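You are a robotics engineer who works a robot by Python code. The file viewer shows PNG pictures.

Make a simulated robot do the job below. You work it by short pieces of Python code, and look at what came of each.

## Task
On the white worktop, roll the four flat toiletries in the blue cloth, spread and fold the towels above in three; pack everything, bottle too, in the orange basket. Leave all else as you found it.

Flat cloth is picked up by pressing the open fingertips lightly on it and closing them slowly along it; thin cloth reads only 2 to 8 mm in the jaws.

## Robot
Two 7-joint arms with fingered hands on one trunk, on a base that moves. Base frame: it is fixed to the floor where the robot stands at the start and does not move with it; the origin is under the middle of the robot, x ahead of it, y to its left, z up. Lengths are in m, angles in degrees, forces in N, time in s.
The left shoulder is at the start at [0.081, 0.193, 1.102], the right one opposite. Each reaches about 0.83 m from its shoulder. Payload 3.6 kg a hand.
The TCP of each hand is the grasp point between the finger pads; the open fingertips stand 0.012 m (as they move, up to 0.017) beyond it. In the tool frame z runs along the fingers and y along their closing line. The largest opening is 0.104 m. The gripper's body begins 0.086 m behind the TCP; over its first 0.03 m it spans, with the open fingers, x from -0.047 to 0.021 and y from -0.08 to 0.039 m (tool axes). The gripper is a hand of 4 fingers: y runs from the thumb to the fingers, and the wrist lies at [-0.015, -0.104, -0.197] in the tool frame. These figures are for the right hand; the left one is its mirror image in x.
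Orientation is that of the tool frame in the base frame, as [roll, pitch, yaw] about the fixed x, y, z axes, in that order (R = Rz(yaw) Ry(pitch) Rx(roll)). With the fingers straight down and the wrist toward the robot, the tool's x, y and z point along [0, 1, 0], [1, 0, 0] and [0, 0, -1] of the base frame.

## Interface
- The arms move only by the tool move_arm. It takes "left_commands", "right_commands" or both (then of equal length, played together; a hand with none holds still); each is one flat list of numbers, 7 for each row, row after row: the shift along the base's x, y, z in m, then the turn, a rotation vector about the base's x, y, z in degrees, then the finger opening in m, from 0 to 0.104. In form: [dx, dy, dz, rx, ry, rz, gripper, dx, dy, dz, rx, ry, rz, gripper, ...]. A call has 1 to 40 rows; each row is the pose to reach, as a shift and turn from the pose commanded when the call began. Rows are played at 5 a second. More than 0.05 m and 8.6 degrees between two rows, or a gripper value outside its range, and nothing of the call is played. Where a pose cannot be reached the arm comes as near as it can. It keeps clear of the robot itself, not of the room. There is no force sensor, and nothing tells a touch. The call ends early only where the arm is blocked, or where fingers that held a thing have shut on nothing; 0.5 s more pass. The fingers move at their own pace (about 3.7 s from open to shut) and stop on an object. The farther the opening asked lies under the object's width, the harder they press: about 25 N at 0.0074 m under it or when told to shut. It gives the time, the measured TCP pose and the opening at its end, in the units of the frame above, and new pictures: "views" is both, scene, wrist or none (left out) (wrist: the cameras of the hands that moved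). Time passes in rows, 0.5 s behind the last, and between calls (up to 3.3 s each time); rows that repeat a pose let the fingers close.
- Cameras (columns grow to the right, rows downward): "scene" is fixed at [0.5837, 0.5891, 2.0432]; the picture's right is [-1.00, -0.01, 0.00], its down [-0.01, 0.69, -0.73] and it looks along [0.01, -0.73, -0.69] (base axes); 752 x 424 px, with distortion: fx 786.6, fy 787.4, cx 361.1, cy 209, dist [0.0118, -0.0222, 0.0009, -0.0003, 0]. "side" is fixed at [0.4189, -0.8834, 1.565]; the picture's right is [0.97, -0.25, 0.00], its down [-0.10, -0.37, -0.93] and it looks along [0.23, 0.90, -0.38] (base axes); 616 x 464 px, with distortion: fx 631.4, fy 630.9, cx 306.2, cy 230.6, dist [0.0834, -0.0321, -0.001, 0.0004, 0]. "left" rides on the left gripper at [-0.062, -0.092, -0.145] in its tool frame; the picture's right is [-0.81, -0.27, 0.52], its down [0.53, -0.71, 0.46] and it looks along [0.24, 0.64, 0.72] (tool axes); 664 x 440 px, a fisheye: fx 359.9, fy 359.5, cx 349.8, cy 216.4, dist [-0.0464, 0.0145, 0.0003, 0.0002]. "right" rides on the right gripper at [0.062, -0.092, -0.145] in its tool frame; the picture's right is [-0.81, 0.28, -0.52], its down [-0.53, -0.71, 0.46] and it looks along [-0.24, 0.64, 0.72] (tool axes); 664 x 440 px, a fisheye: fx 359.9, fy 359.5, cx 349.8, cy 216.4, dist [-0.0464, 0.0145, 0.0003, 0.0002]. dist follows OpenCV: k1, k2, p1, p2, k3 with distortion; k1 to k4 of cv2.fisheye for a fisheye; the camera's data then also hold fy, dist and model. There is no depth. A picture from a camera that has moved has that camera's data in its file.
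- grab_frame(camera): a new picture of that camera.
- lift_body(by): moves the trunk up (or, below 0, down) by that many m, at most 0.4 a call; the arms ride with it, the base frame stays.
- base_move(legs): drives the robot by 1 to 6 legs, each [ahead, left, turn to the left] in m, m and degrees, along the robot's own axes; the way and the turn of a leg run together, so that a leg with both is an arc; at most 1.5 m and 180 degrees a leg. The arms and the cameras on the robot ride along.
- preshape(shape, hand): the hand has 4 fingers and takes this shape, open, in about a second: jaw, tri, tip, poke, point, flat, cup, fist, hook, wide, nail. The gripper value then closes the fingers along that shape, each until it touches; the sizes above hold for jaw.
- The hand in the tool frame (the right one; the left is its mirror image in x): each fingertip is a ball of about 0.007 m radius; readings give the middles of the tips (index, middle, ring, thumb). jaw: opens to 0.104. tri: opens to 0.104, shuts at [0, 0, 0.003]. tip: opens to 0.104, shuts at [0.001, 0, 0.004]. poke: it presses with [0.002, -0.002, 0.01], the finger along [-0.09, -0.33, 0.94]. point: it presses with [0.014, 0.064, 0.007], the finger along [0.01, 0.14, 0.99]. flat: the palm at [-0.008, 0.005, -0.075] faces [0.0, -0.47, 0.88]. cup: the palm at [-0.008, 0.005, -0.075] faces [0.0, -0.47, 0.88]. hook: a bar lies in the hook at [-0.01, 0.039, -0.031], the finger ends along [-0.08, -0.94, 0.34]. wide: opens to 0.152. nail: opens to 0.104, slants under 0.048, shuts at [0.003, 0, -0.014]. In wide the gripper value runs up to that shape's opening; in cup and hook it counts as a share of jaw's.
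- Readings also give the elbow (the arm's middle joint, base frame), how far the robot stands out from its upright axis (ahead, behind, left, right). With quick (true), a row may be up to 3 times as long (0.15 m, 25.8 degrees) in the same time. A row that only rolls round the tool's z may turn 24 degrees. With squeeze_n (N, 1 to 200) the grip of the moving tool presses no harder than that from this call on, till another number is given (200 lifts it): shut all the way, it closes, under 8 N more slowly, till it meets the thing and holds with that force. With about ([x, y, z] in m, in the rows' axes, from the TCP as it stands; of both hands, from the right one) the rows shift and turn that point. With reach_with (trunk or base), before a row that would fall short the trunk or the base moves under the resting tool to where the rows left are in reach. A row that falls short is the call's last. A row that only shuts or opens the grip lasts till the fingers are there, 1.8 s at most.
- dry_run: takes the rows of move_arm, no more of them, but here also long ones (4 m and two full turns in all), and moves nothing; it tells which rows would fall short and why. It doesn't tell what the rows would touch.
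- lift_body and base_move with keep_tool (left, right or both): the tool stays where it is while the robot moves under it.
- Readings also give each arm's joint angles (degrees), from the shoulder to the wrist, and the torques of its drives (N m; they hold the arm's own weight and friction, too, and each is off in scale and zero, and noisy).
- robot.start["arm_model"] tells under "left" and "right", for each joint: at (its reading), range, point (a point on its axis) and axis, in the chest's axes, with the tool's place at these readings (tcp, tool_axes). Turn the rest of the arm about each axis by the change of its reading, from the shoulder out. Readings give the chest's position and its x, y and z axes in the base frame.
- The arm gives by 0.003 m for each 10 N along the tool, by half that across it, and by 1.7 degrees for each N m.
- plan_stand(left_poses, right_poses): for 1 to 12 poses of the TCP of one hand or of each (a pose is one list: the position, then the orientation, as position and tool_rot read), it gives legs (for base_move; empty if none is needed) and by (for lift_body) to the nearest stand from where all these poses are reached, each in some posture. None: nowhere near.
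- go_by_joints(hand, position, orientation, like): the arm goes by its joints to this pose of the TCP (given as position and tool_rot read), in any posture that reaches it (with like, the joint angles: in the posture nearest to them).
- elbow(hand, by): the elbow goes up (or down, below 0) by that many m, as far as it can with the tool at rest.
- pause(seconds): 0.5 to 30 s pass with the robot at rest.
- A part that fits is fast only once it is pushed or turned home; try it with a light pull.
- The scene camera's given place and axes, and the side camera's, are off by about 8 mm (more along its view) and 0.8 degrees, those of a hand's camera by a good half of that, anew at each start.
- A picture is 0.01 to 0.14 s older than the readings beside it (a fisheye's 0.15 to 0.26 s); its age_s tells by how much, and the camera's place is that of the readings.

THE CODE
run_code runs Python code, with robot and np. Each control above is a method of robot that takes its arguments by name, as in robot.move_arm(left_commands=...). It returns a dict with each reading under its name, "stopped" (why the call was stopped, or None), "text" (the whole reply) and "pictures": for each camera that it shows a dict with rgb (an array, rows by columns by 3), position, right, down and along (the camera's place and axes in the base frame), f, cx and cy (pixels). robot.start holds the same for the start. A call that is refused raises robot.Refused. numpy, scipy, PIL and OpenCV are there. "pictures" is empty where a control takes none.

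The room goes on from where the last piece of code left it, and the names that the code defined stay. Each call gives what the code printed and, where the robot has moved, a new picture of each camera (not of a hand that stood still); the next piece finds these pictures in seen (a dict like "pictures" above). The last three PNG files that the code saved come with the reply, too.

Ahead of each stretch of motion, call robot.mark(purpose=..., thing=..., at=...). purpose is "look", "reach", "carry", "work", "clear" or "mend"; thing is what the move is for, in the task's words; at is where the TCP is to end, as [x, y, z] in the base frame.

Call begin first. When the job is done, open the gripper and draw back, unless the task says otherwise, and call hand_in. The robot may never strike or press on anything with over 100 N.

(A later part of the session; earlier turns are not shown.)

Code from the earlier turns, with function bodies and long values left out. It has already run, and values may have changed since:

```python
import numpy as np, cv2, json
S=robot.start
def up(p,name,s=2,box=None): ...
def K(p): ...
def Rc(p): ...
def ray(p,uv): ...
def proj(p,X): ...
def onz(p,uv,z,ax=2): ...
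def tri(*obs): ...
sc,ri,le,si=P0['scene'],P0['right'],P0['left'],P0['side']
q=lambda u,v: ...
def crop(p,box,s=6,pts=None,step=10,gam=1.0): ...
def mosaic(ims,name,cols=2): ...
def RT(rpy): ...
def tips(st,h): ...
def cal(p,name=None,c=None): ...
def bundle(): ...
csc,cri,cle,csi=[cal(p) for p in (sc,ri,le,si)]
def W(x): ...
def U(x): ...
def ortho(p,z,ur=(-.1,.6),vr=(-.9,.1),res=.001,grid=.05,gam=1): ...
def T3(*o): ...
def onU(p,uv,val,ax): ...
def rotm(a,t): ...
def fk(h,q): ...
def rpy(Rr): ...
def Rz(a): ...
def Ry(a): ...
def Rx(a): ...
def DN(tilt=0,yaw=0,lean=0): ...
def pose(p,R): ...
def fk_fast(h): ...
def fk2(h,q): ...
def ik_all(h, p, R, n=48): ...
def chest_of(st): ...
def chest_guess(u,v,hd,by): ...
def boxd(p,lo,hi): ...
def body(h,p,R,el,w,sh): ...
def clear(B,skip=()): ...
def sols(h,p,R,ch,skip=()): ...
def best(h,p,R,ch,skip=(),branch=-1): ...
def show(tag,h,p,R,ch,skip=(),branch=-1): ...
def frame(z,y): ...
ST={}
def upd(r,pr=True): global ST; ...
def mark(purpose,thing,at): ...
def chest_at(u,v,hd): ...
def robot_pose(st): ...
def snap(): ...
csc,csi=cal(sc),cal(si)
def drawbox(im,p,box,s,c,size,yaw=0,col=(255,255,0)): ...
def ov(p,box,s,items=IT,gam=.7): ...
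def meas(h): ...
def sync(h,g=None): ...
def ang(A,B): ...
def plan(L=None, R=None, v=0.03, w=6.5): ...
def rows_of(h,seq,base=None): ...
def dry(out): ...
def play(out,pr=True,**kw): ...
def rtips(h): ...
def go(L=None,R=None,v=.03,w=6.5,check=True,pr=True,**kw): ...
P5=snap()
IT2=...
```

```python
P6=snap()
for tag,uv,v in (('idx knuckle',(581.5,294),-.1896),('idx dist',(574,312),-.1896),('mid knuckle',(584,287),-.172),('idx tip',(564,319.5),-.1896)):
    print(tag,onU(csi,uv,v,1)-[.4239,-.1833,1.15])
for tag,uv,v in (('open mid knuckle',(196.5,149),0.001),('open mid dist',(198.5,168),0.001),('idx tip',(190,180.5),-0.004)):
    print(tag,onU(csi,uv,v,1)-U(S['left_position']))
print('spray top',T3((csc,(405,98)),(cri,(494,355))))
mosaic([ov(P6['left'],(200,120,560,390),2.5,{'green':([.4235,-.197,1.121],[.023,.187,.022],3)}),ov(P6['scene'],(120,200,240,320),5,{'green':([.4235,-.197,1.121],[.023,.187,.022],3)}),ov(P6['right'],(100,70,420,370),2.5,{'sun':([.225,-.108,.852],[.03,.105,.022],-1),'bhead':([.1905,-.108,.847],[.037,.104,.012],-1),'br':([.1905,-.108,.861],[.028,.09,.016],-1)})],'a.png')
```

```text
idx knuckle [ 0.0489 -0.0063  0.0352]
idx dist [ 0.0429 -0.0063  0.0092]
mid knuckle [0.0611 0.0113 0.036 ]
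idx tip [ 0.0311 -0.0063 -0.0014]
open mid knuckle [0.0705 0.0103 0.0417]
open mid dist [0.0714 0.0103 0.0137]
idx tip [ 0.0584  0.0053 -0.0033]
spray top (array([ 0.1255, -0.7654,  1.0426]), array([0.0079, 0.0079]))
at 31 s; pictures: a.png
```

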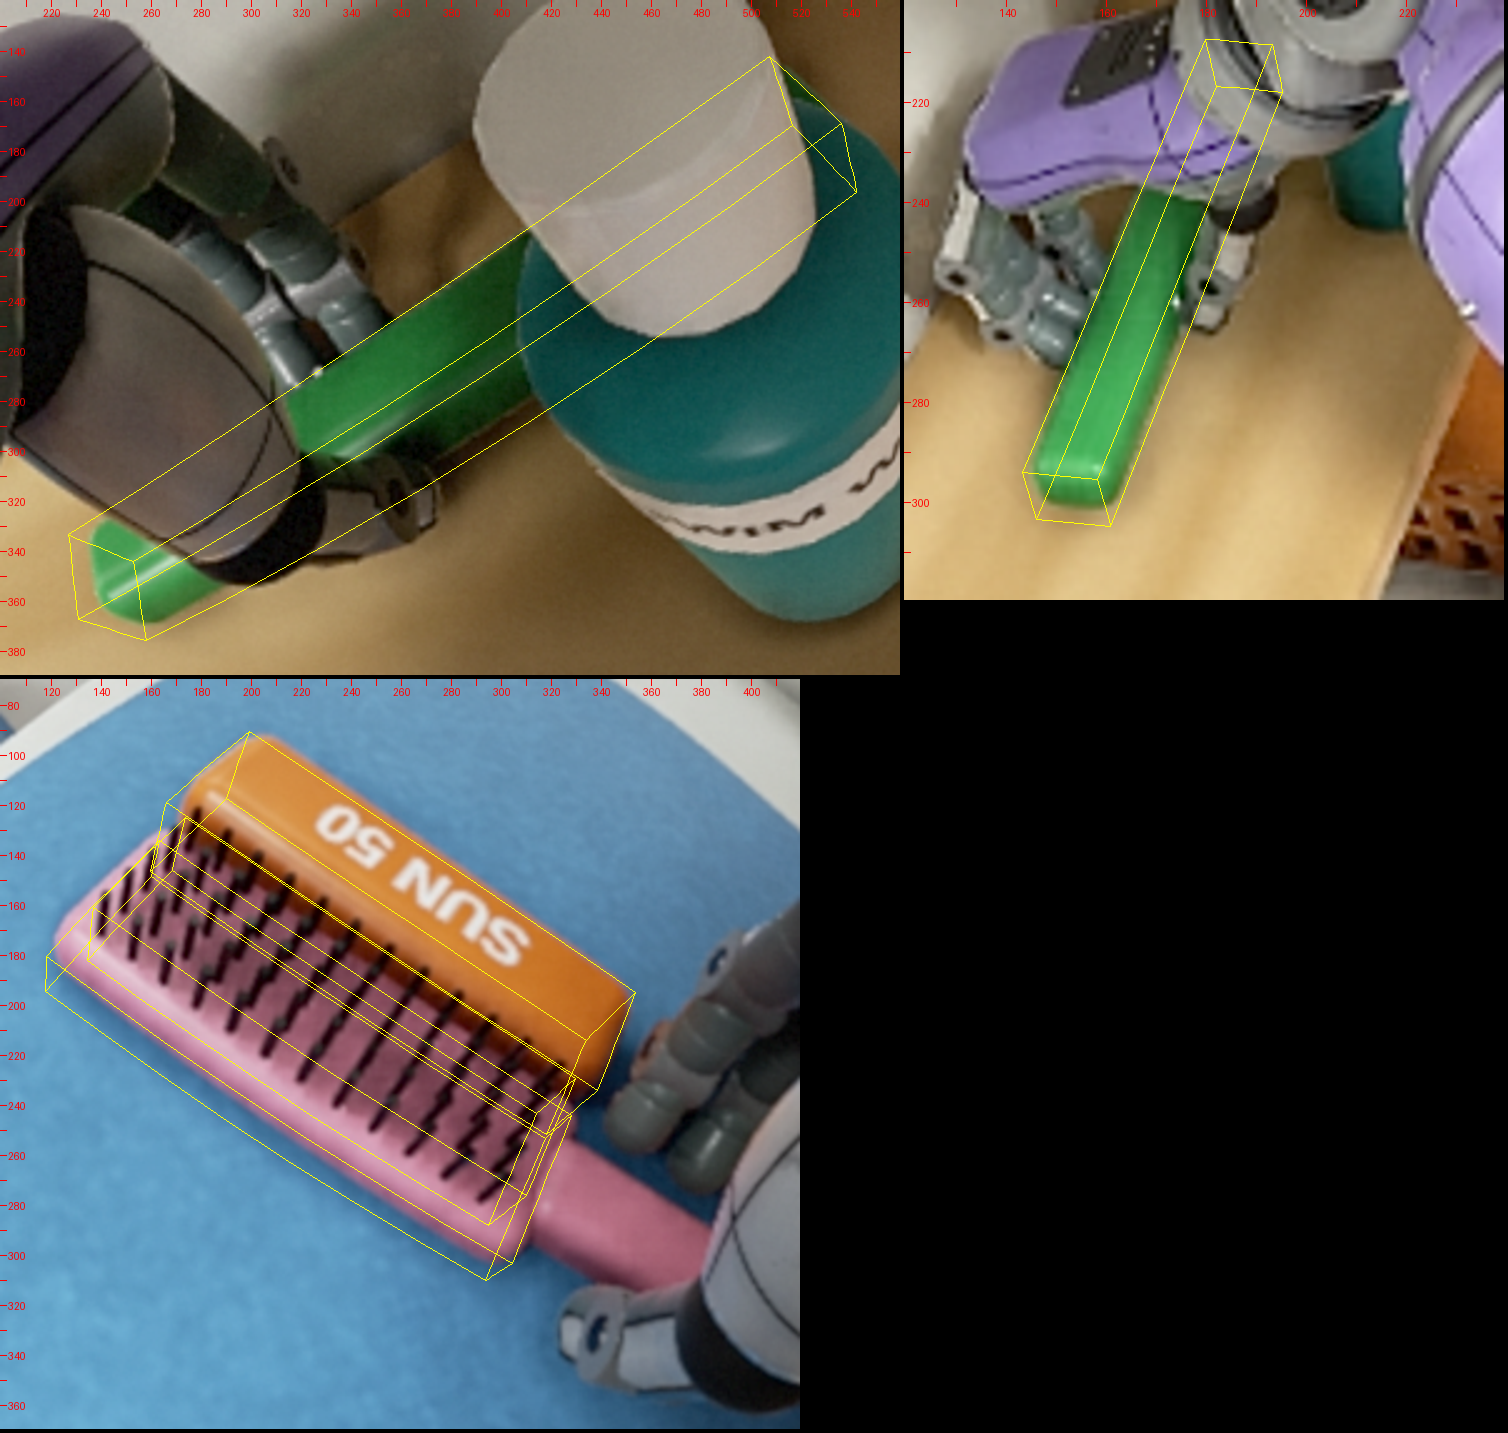

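```python
mark('carry','toothbrush case to the cloth; right hand on to the toothpaste',[.226,-.121,.895])
go([([.422,-.178,1.141],DN(8),None,3),([.41,-.10,1.143],DN(12,-2),None),([.27,-.10,1.142],DN(27,-3),None),([.23,-.112,1.0],DN(14,-4),None),([.226,-.121,.895],DN(2,-4),None)],
   [([.19,-.185,.905],DN(3),.034),([.205,-.33,.98],DN(12),.05),([.25,-.41,1.15],DN(28),.07),([.375,-.42,1.162],DN(12,1),.085),([.421,-.421,1.15],DN(4,2),.085)])
print(rtips('right'))
```

```text
left joints allow a turn about the tool's z of : [150.0, -140.0]
right joints allow a turn about the tool's z of : [60.0, -30.0]
left [ 0.2263 -0.1217  0.8944] z [ 0.03 -0.01 -1.  ] y [ 1.   -0.07  0.03] open 0.0203 q [74, 31, -78, 103, 24, -74, 71] el [-0.01  0.16  1.1 ]
right [ 0.4218 -0.4217  1.1501] z [ 0.07  0.   -1.  ] y [1.   0.03 0.07] open 0.0884 q [103, 30, -57, 53, 56, -71, 15] el [ 0.04 -0.49  1.25]
[[ 0.4715 -0.4136  1.1497]
 [ 0.4708 -0.4318  1.1497]
 [ 0.4734 -0.449   1.1537]
 [ 0.3712 -0.423   1.1436]]
at 37 s; pictures: scene, right, left, side
```

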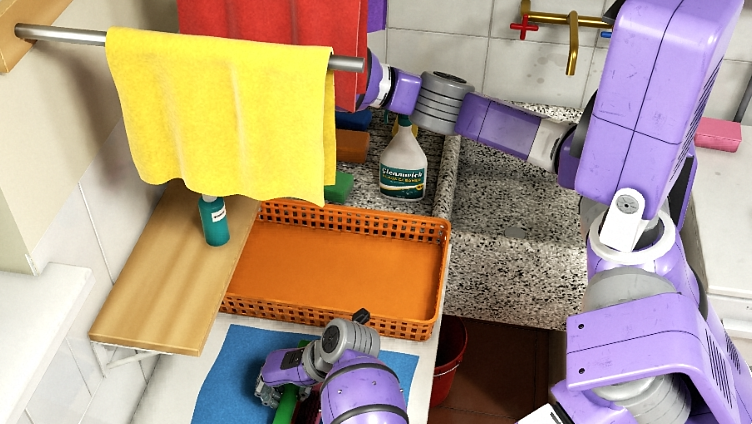

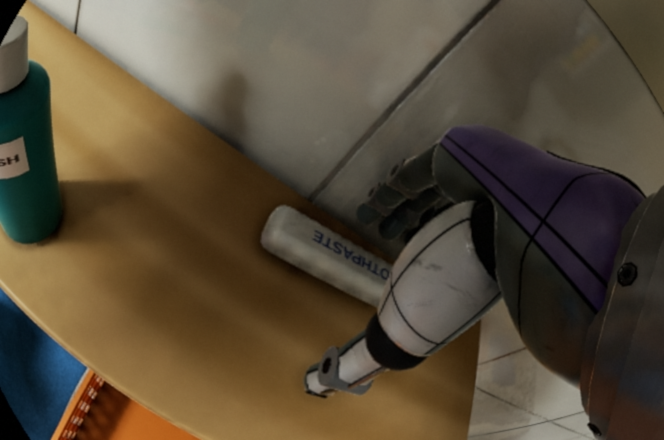

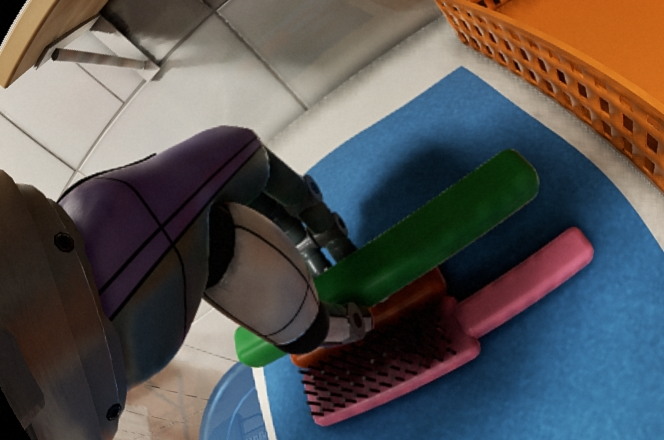

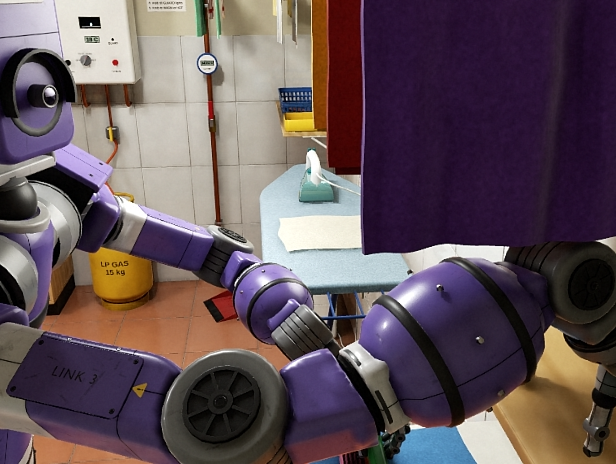

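```python
P7=snap()
I3={'sun':([.226,-.108,.853],[.03,.105,.022],-1),'bhead':([.1905,-.108,.848],[.037,.104,.012],-1),'green':([.2265,-.135,.8905],[.023,.187,.022],-1)}
mosaic([ov(P7['left'],(220,120,610,440),2.5,I3,.55),ov(P7['right'],(230,160,430,330),4,{'tube':([.446,-.428,1.1205],[.028,.118,.021],2)},.55),ov(P7['scene'],(240,350,340,424),6,I3)],'a.png')
```

```text
at 37 s; pictures: a.png
```

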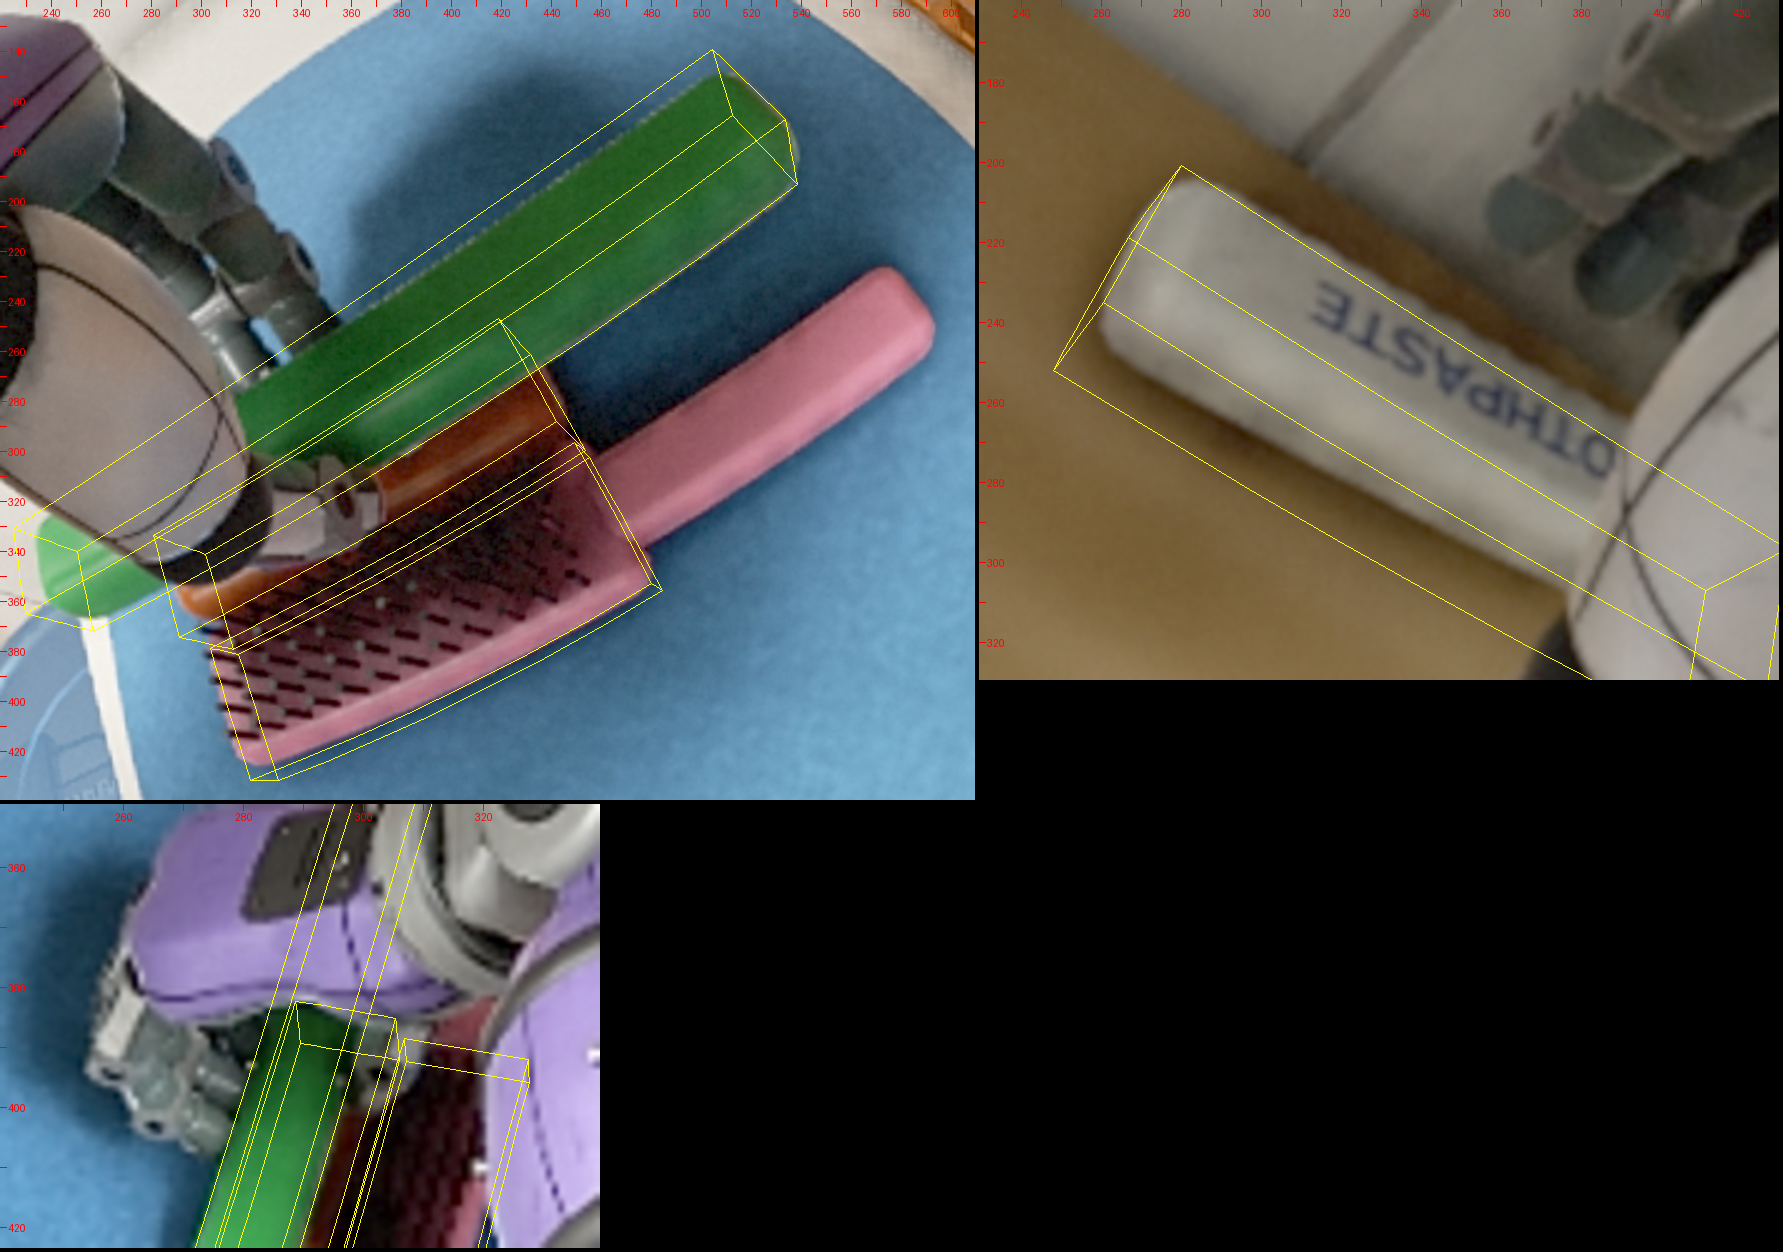

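```python
mark('carry','toothbrush case onto the cloth; grasp the toothpaste',[.226,-.118,.88])
go([([.2262,-.119,.885],DN(3,-3.7),None,3),([.2262,-.118,.8798],DN(3.5,-3.7),None,2),(None,None,.034,1),(None,None,.034,4)],
   [([.4232,-.421,1.137],DN(4,2),.085),([.4232,-.421,1.1255],DN(4,2),.085),(None,None,0),(None,None,0)],squeeze_n=10)
print(rtips('right'))
```

```text
left joints allow a turn about the tool's z of : [150.0, -140.0]
right joints allow a turn about the tool's z of : [60.0, -30.0]
left [ 0.2268 -0.1189  0.8811] z [ 0.06 -0.   -1.  ] y [ 1.   -0.06  0.06] open 0.0325 q [72, 31, -79, 102, 20, -73, 72] el [-0.01  0.16  1.1 ]
right [ 0.4234 -0.4211  1.1256] z [ 0.07  0.   -1.  ] y [1.   0.03 0.07] open 0.0174 q [100, 30, -57, 53, 55, -69, 16] el [ 0.03 -0.5   1.23]
[[ 0.4371 -0.4148  1.1225]
 [ 0.4341 -0.4326  1.1225]
 [ 0.4324 -0.449   1.1264]
 [ 0.3967 -0.4209  1.1205]]
at 43 s; pictures: scene, right, left, side
```

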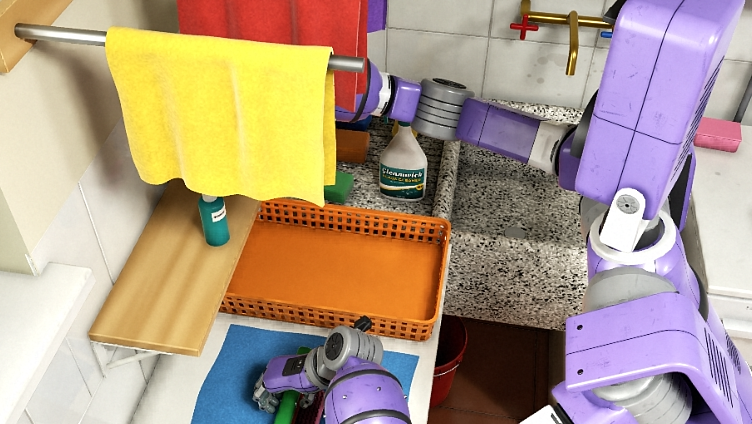

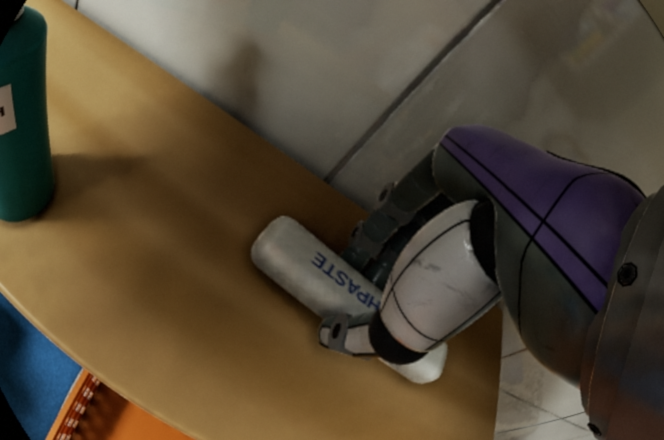

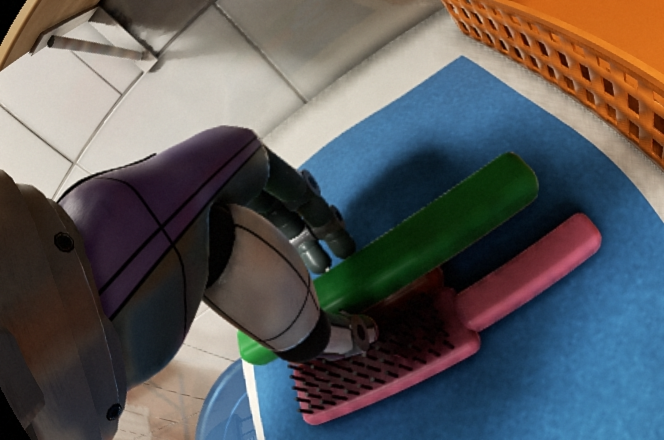

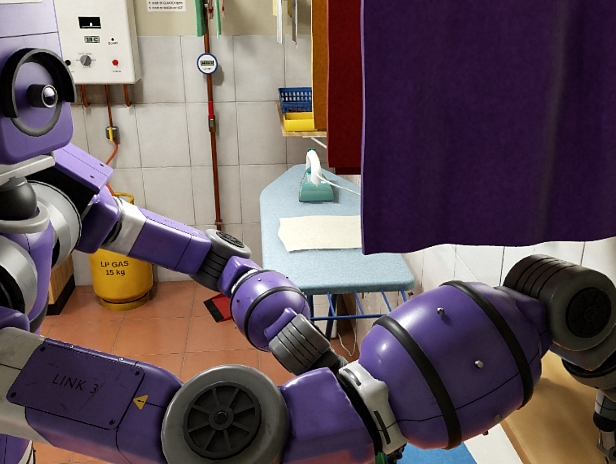

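```python
P8=snap()
mosaic([ov(P8['right'],(230,180,480,400),3.5,{'tube':([.417,-.43,1.1205],[.027,.118,.021],-9)},.55),ov(P8['left'],(220,120,610,440),2.3,{'sun':([.226,-.108,.853],[.03,.105,.022],-1),'bhead':([.1905,-.108,.848],[.037,.104,.012],-1),'green':([.2265,-.133,.875],[.023,.187,.022],-1)},.55)],'a.png')
```

```text
at 43 s; pictures: a.png
```

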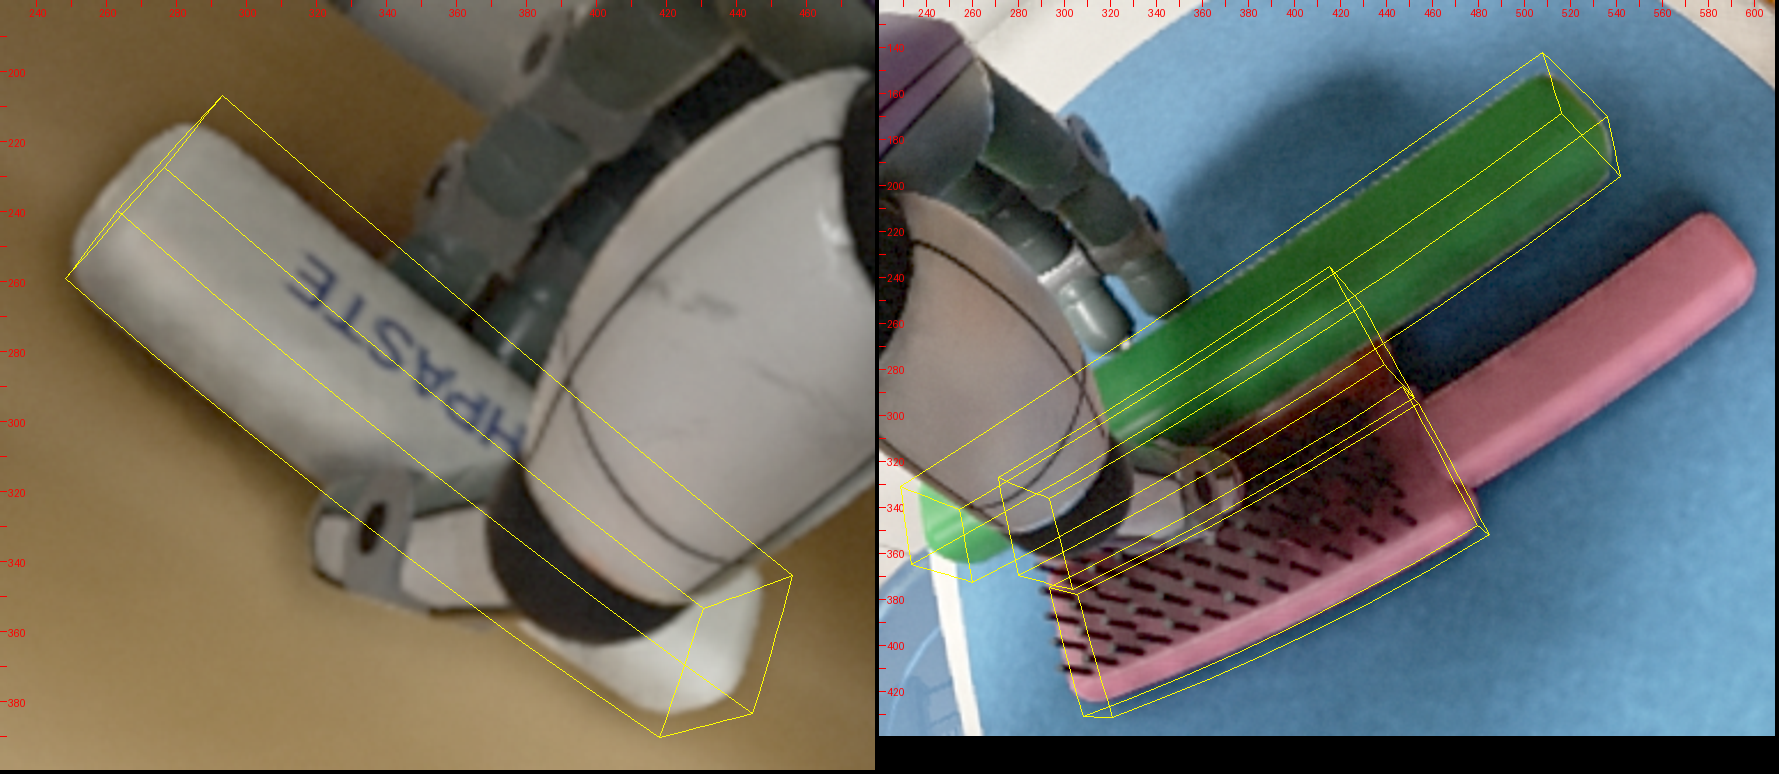

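```python
ph,Rh=meas('right'); pt=np.array([.4155,-.428,1.1205]); Rt=Rz(-9)
rel_p,rel_R=Rh.T@(pt-ph),Rh.T@Rt
def hand_for(p,R): 
    Rn=R@rel_R.T; return np.array(p)-Rn@rel_p,Rn
pT,RTt=hand_for([.191,-.116,.8845],Rz(-1)@Ry(-9)); print(pT,RTt)
mark('carry','toothpaste to the blue cloth',pT)
go([([.226,-.117,.915],DN(4,-3),.034,3),([.17,-.02,.95],DN(18),.05),([.09,.08,.95],DN(32),.06),([.06,.10,.95],DN(36),.06),None],
   [([.412,-.421,1.147],DN(8,3),None),([.27,-.41,1.143],DN(26,6),None),([.215,-.36,1.03],DN(19,9),None),(pT+[0,-.06,.075],RTt,None),(pT+[0,0,.018],RTt,None,4)])
```

```text
[ 0.197  -0.108   0.8906] [[-0.1682  0.9597  0.2253]
 [ 0.9854  0.1701  0.0112]
 [-0.0276  0.2239 -0.9742]]
left joints allow a turn about the tool's z of : [70.0, -20.0]
right joints allow a turn about the tool's z of : [80.0, -220.0]
left [0.0608 0.0992 0.9497] z [ 0.59  0.   -0.81] y [ 0.81 -0.    0.59] open 0.06 q [42, 86, -88, 142, -52, -67, 116] el [-0.22  0.34  1.22]
right [ 0.1978 -0.1084  0.9082] z [ 0.23  0.01 -0.97] y [0.96 0.17 0.23] open 0.0174 q [64, 16, -75, 104, 2, -81, 68] el [-0.02 -0.42  1.05]
at 48 s; pictures: scene, right, left, side
```

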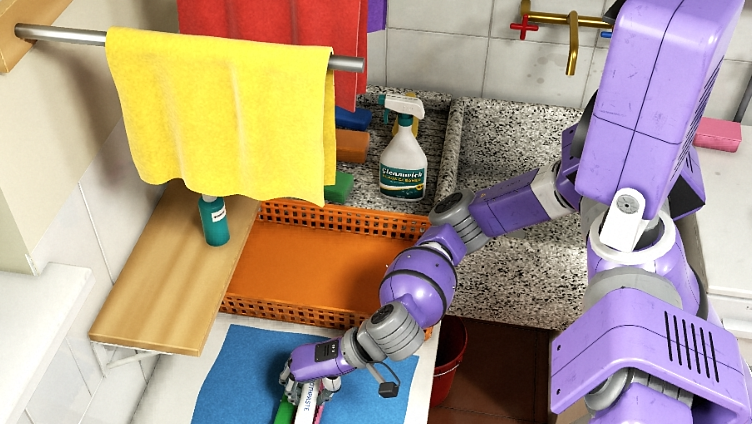

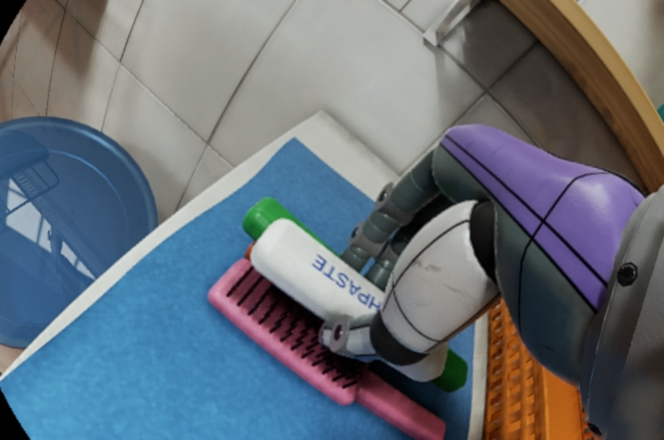

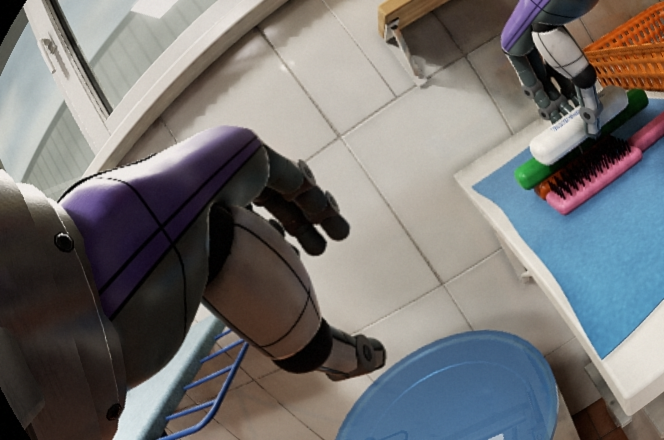

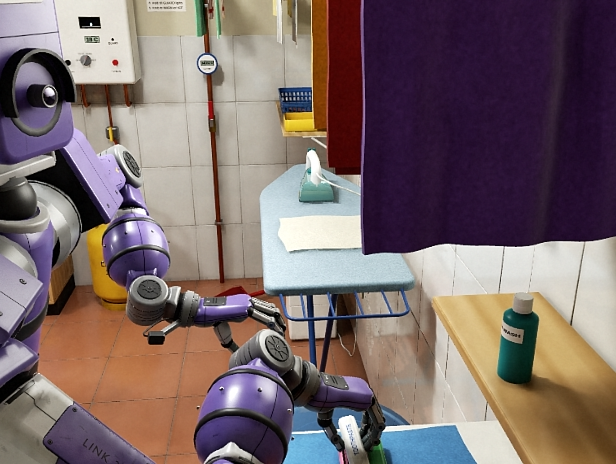

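```python
P9=snap(); print(rtips('right'))
I3={'bhead':([.1905,-.108,.848],[.037,.104,.012],-1),'green':([.2265,-.133,.875],[.023,.187,.022],-1),'tube':([.1915,-.116,.902],[.027,.118,.021],-1)}
mosaic([ov(P9['left'],(490,50,664,230),4,I3),ov(P9['right'],(190,180,480,440),3,I3),ov(P9['side'],(310,390,410,464),7,I3),ov(P9['scene'],(260,360,350,424),7,I3)],'a.png')
```

```text
[[ 0.2086 -0.1     0.9071]
 [ 0.2102 -0.1185  0.9071]
 [ 0.2106 -0.1333  0.911 ]
 [ 0.1728 -0.1124  0.8987]]
at 48 s; pictures: a.png
```

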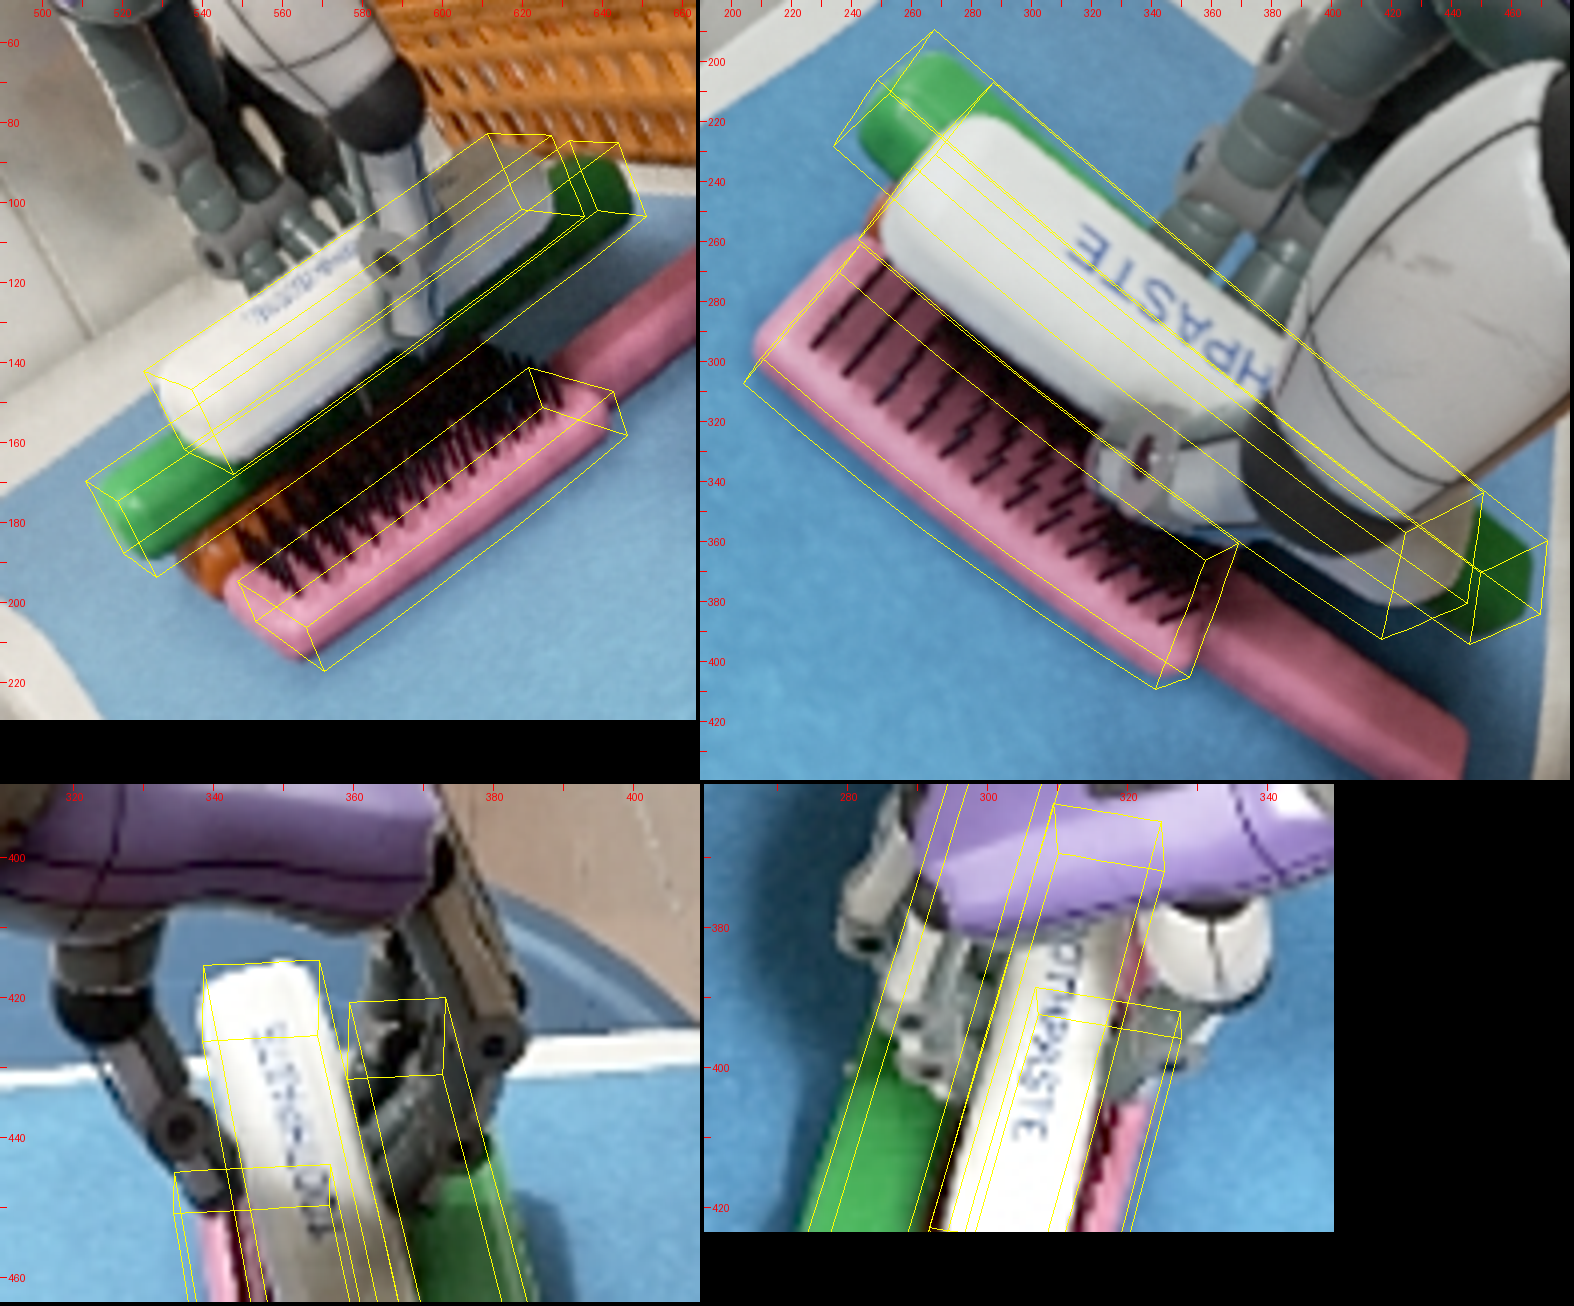

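```python
p=pT+[0.0005,0,0.0005]
mark('carry','toothpaste onto the cloth',p)
go(None,[(p,None,None,4),(p+[0,0,.0005],None,.036,1),(p+[-.001,0,.002],None,.036,1),(p+[-.003,0,.004],None,.036,1),(p+[-.005,0,.008],None,.036,1),(p+[-.008,0,.035],None,.036,2),([.13,-.2,.935],DN(22,4),.05)])
```

```text
right joints allow a turn about the tool's z of : [80.0, -100.0]
left [0.0608 0.0995 0.9496] z [ 0.59  0.   -0.81] y [ 0.81 -0.    0.59] open 0.06 q [42, 86, -88, 142, -52, -67, 116] el [-0.22  0.34  1.22]
right [ 0.13   -0.2001  0.9351] z [ 0.37  0.03 -0.93] y [0.93 0.06 0.37] open 0.0481 q [56, 34, -78, 130, -14, -89, 77] el [-0.08 -0.51  1.05]
at 52 s; pictures: scene, right, side
```

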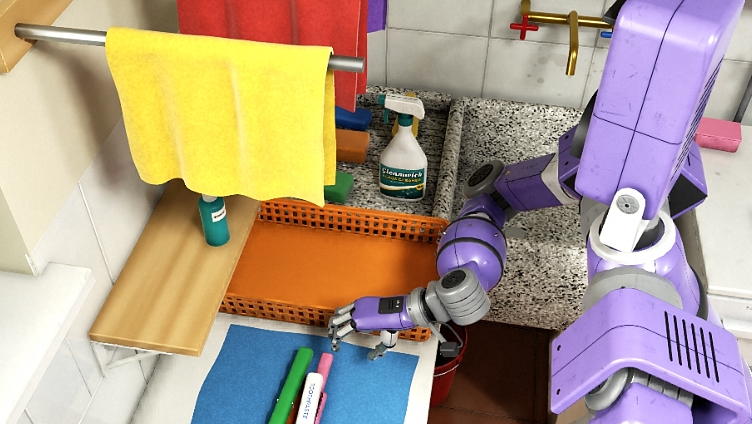

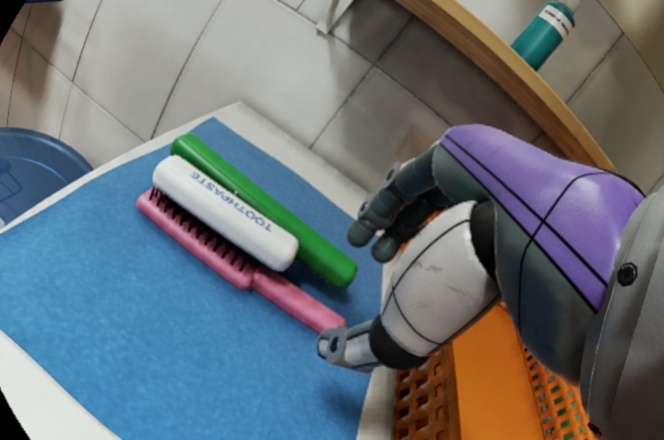

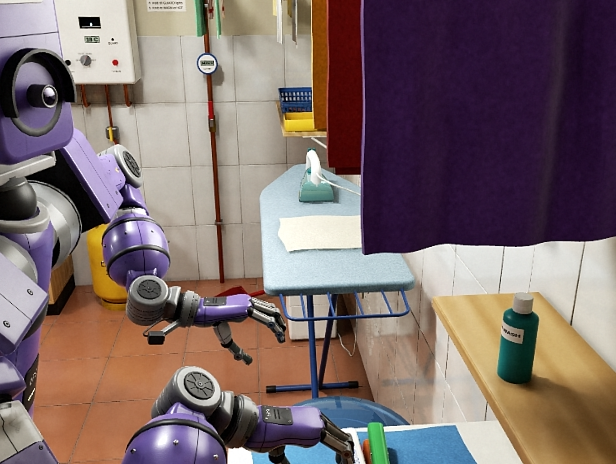

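```python
P10=snap()
for uv in [(33,400),(30,330),(40,270),(25,455),(75,80)]: print(uv,onU(csi,uv,-.2,1))
ch=chest_of(ST)
for tilt,yaw in ((0,0),(25,0),(45,0),(60,0),(45,25),(60,25)):
    L=[([.03,-.04,.88],DN(tilt,-yaw),.05),([0,-.04,.845],None,None)];R=[([.03,-.24,.88],DN(tilt,yaw),.05),([0,-.24,.845],None,None)]
    t=dry(plan(L,R)); print(tilt,yaw,[x for x in t.split('\n') if 'fingertips' not in x])
    show('','left',[0,-.04,.845],DN(tilt,-yaw),ch);show('','right',[0,-.24,.845],DN(tilt,yaw),ch)
ortho(cal(P10['right']),.842,ur=(-.05,.5),vr=(-.35,.05),res=.0006).save('a.png')
```

```text
(33, 400) [-0.2269 -0.2     1.079 ]
(30, 330) [-0.2158 -0.2     1.1776]
(40, 270) [-0.1931 -0.2     1.2552]
(25, 455) [-0.2483 -0.2     0.9968]
(75, 80) [-0.125  -0.2     1.4694]
0 0 ['left hand would fall short: row 2, 3, 4, 5, 6, 7, 8 (row 2: joint 4 at its end (1 is at the shoulder); short by 0.027 m and 7.0 degrees; another posture of the arm reaches the last pose; with reach_with the robot looks for a place from which the rows are in reach)']
 left [-14, -3, -10, 139, -12, -71, 5] el [-0.39  0.    0.98] clr 0.053 table m 5
 right [-15, -14, -18, 136, -23, -68, 2] el [-0.39 -0.27  0.99] clr 0.017 basket m 8
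25 0 ['every row is in reach']
 left [-32, -9, -7, 133, -9, -22, -2] el [-0.46 -0.02  1.04] clr 0.053 table m 11
 right [-29, -5, -20, 130, -41, -26, 26] el [-0.46 -0.32  1.03] clr 0.029 basket m 14
45 0 ['every row is in reach']
 left [-26, 21, -26, 119, -106, -35, 110] el [-0.43  0.13  1.03] clr 0.052 table m 25
 right [-24, 11, -30, 117, -112, -32, 106] el [-0.44 -0.4   1.02] clr 0.045 basket m 27
60 0 ['every row is in reach']
 left [-19, 24, -33, 105, -128, -53, 132] el [-0.4   0.14  1.01] clr 0.051 table m 36
 right [-11, 23, -46, 103, -121, -59, 122] el [-0.38 -0.46  0.99] clr 0.051 table m 41
45 25 ['every row is in reach']
 left [-29, 2, 6, 119, 111, -30, -112] el [-0.45  0.04  1.03] clr 0.045 table m 25
 right [-25, 18, -16, 119, -15, 9, 16] el [-0.43 -0.44  1.02] clr 0.025 basket m 25
60 25 ['every row is in reach']
 left [-4, 50, -52, 105, -125, -55, 146] el [-0.31  0.25  1.05] clr 0.041 table m 26
 right [-4, 40, -50, 106, -129, -47, 142] el [-0.33 -0.54  1.02] clr 0.035 basket m 30
at 52 s; pictures: scene, side, a.png
```

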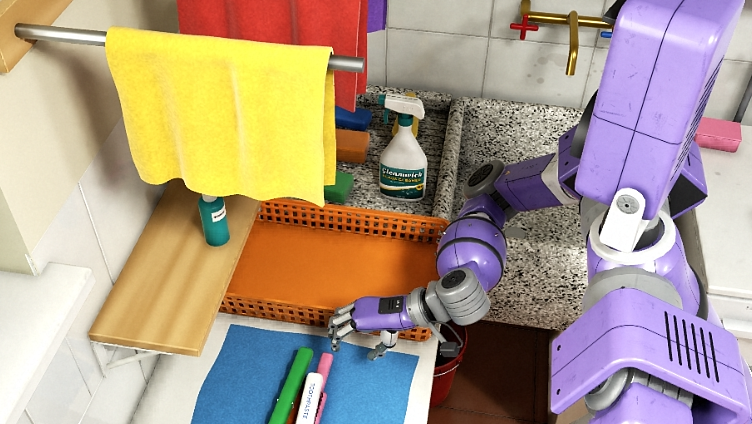

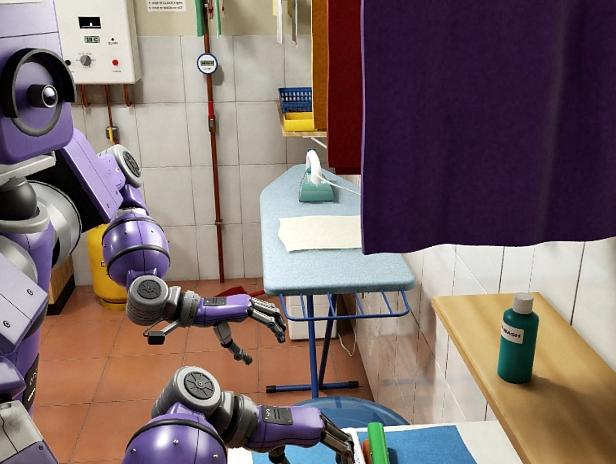

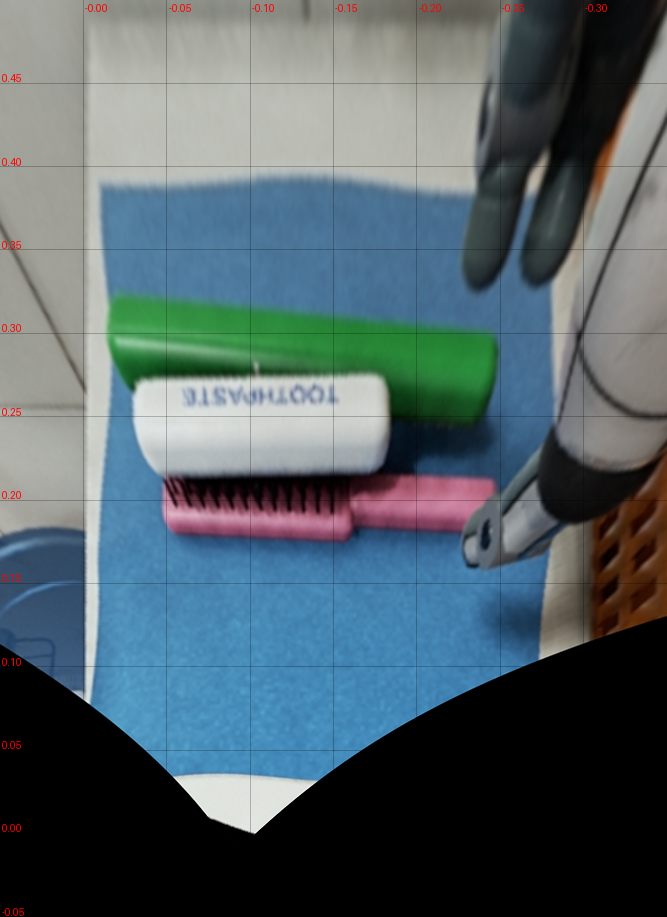

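```python
mosaic([ortho(c,.90,ur=(-.05,.5),vr=(-.62,-.25),res=.0008) for c in (cal(sc),cal(ri),cal(le))]+[ortho(cal(c),.842,ur=(-.03,.12),vr=(-.32,.03),res=.0006,grid=.02) for c in (P9['left'],P9['right'],ri)],'a.png',3)
L=[([.072,.02,.89],DN(15),.045),([.071,-.033,.865],DN(2),.045),([.071,-.033,.852],DN(1.5),.045),([.093,-.033,.852],None,0),([.12,-.033,.93],DN(0),0),([.2,-.033,.93],DN(-15),0)]
R=[([.085,-.235,.90],DN(10),.045),([.065,-.243,.865],DN(2),.045),([.065,-.243,.852],DN(1.5),.045),([.087,-.243,.852],None,0),([.12,-.243,.93],DN(0),0),([.2,-.243,.93],DN(-15),0)]
print(dry(plan(L,R)))
```

```text
every row is in reach
left fingertips at the last pose, as now bent (base frame): [[0.739, -0.075, 0.916], [0.742, -0.058, 0.916], [0.746, -0.042, 0.92], [0.669, -0.057, 0.937]]
right fingertips at the last pose, as now bent (base frame): [[0.701, -0.269, 0.918], [0.698, -0.286, 0.918], [0.696, -0.303, 0.92], [0.639, -0.265, 0.935]]
at 52 s; pictures: scene, side, a.png
```

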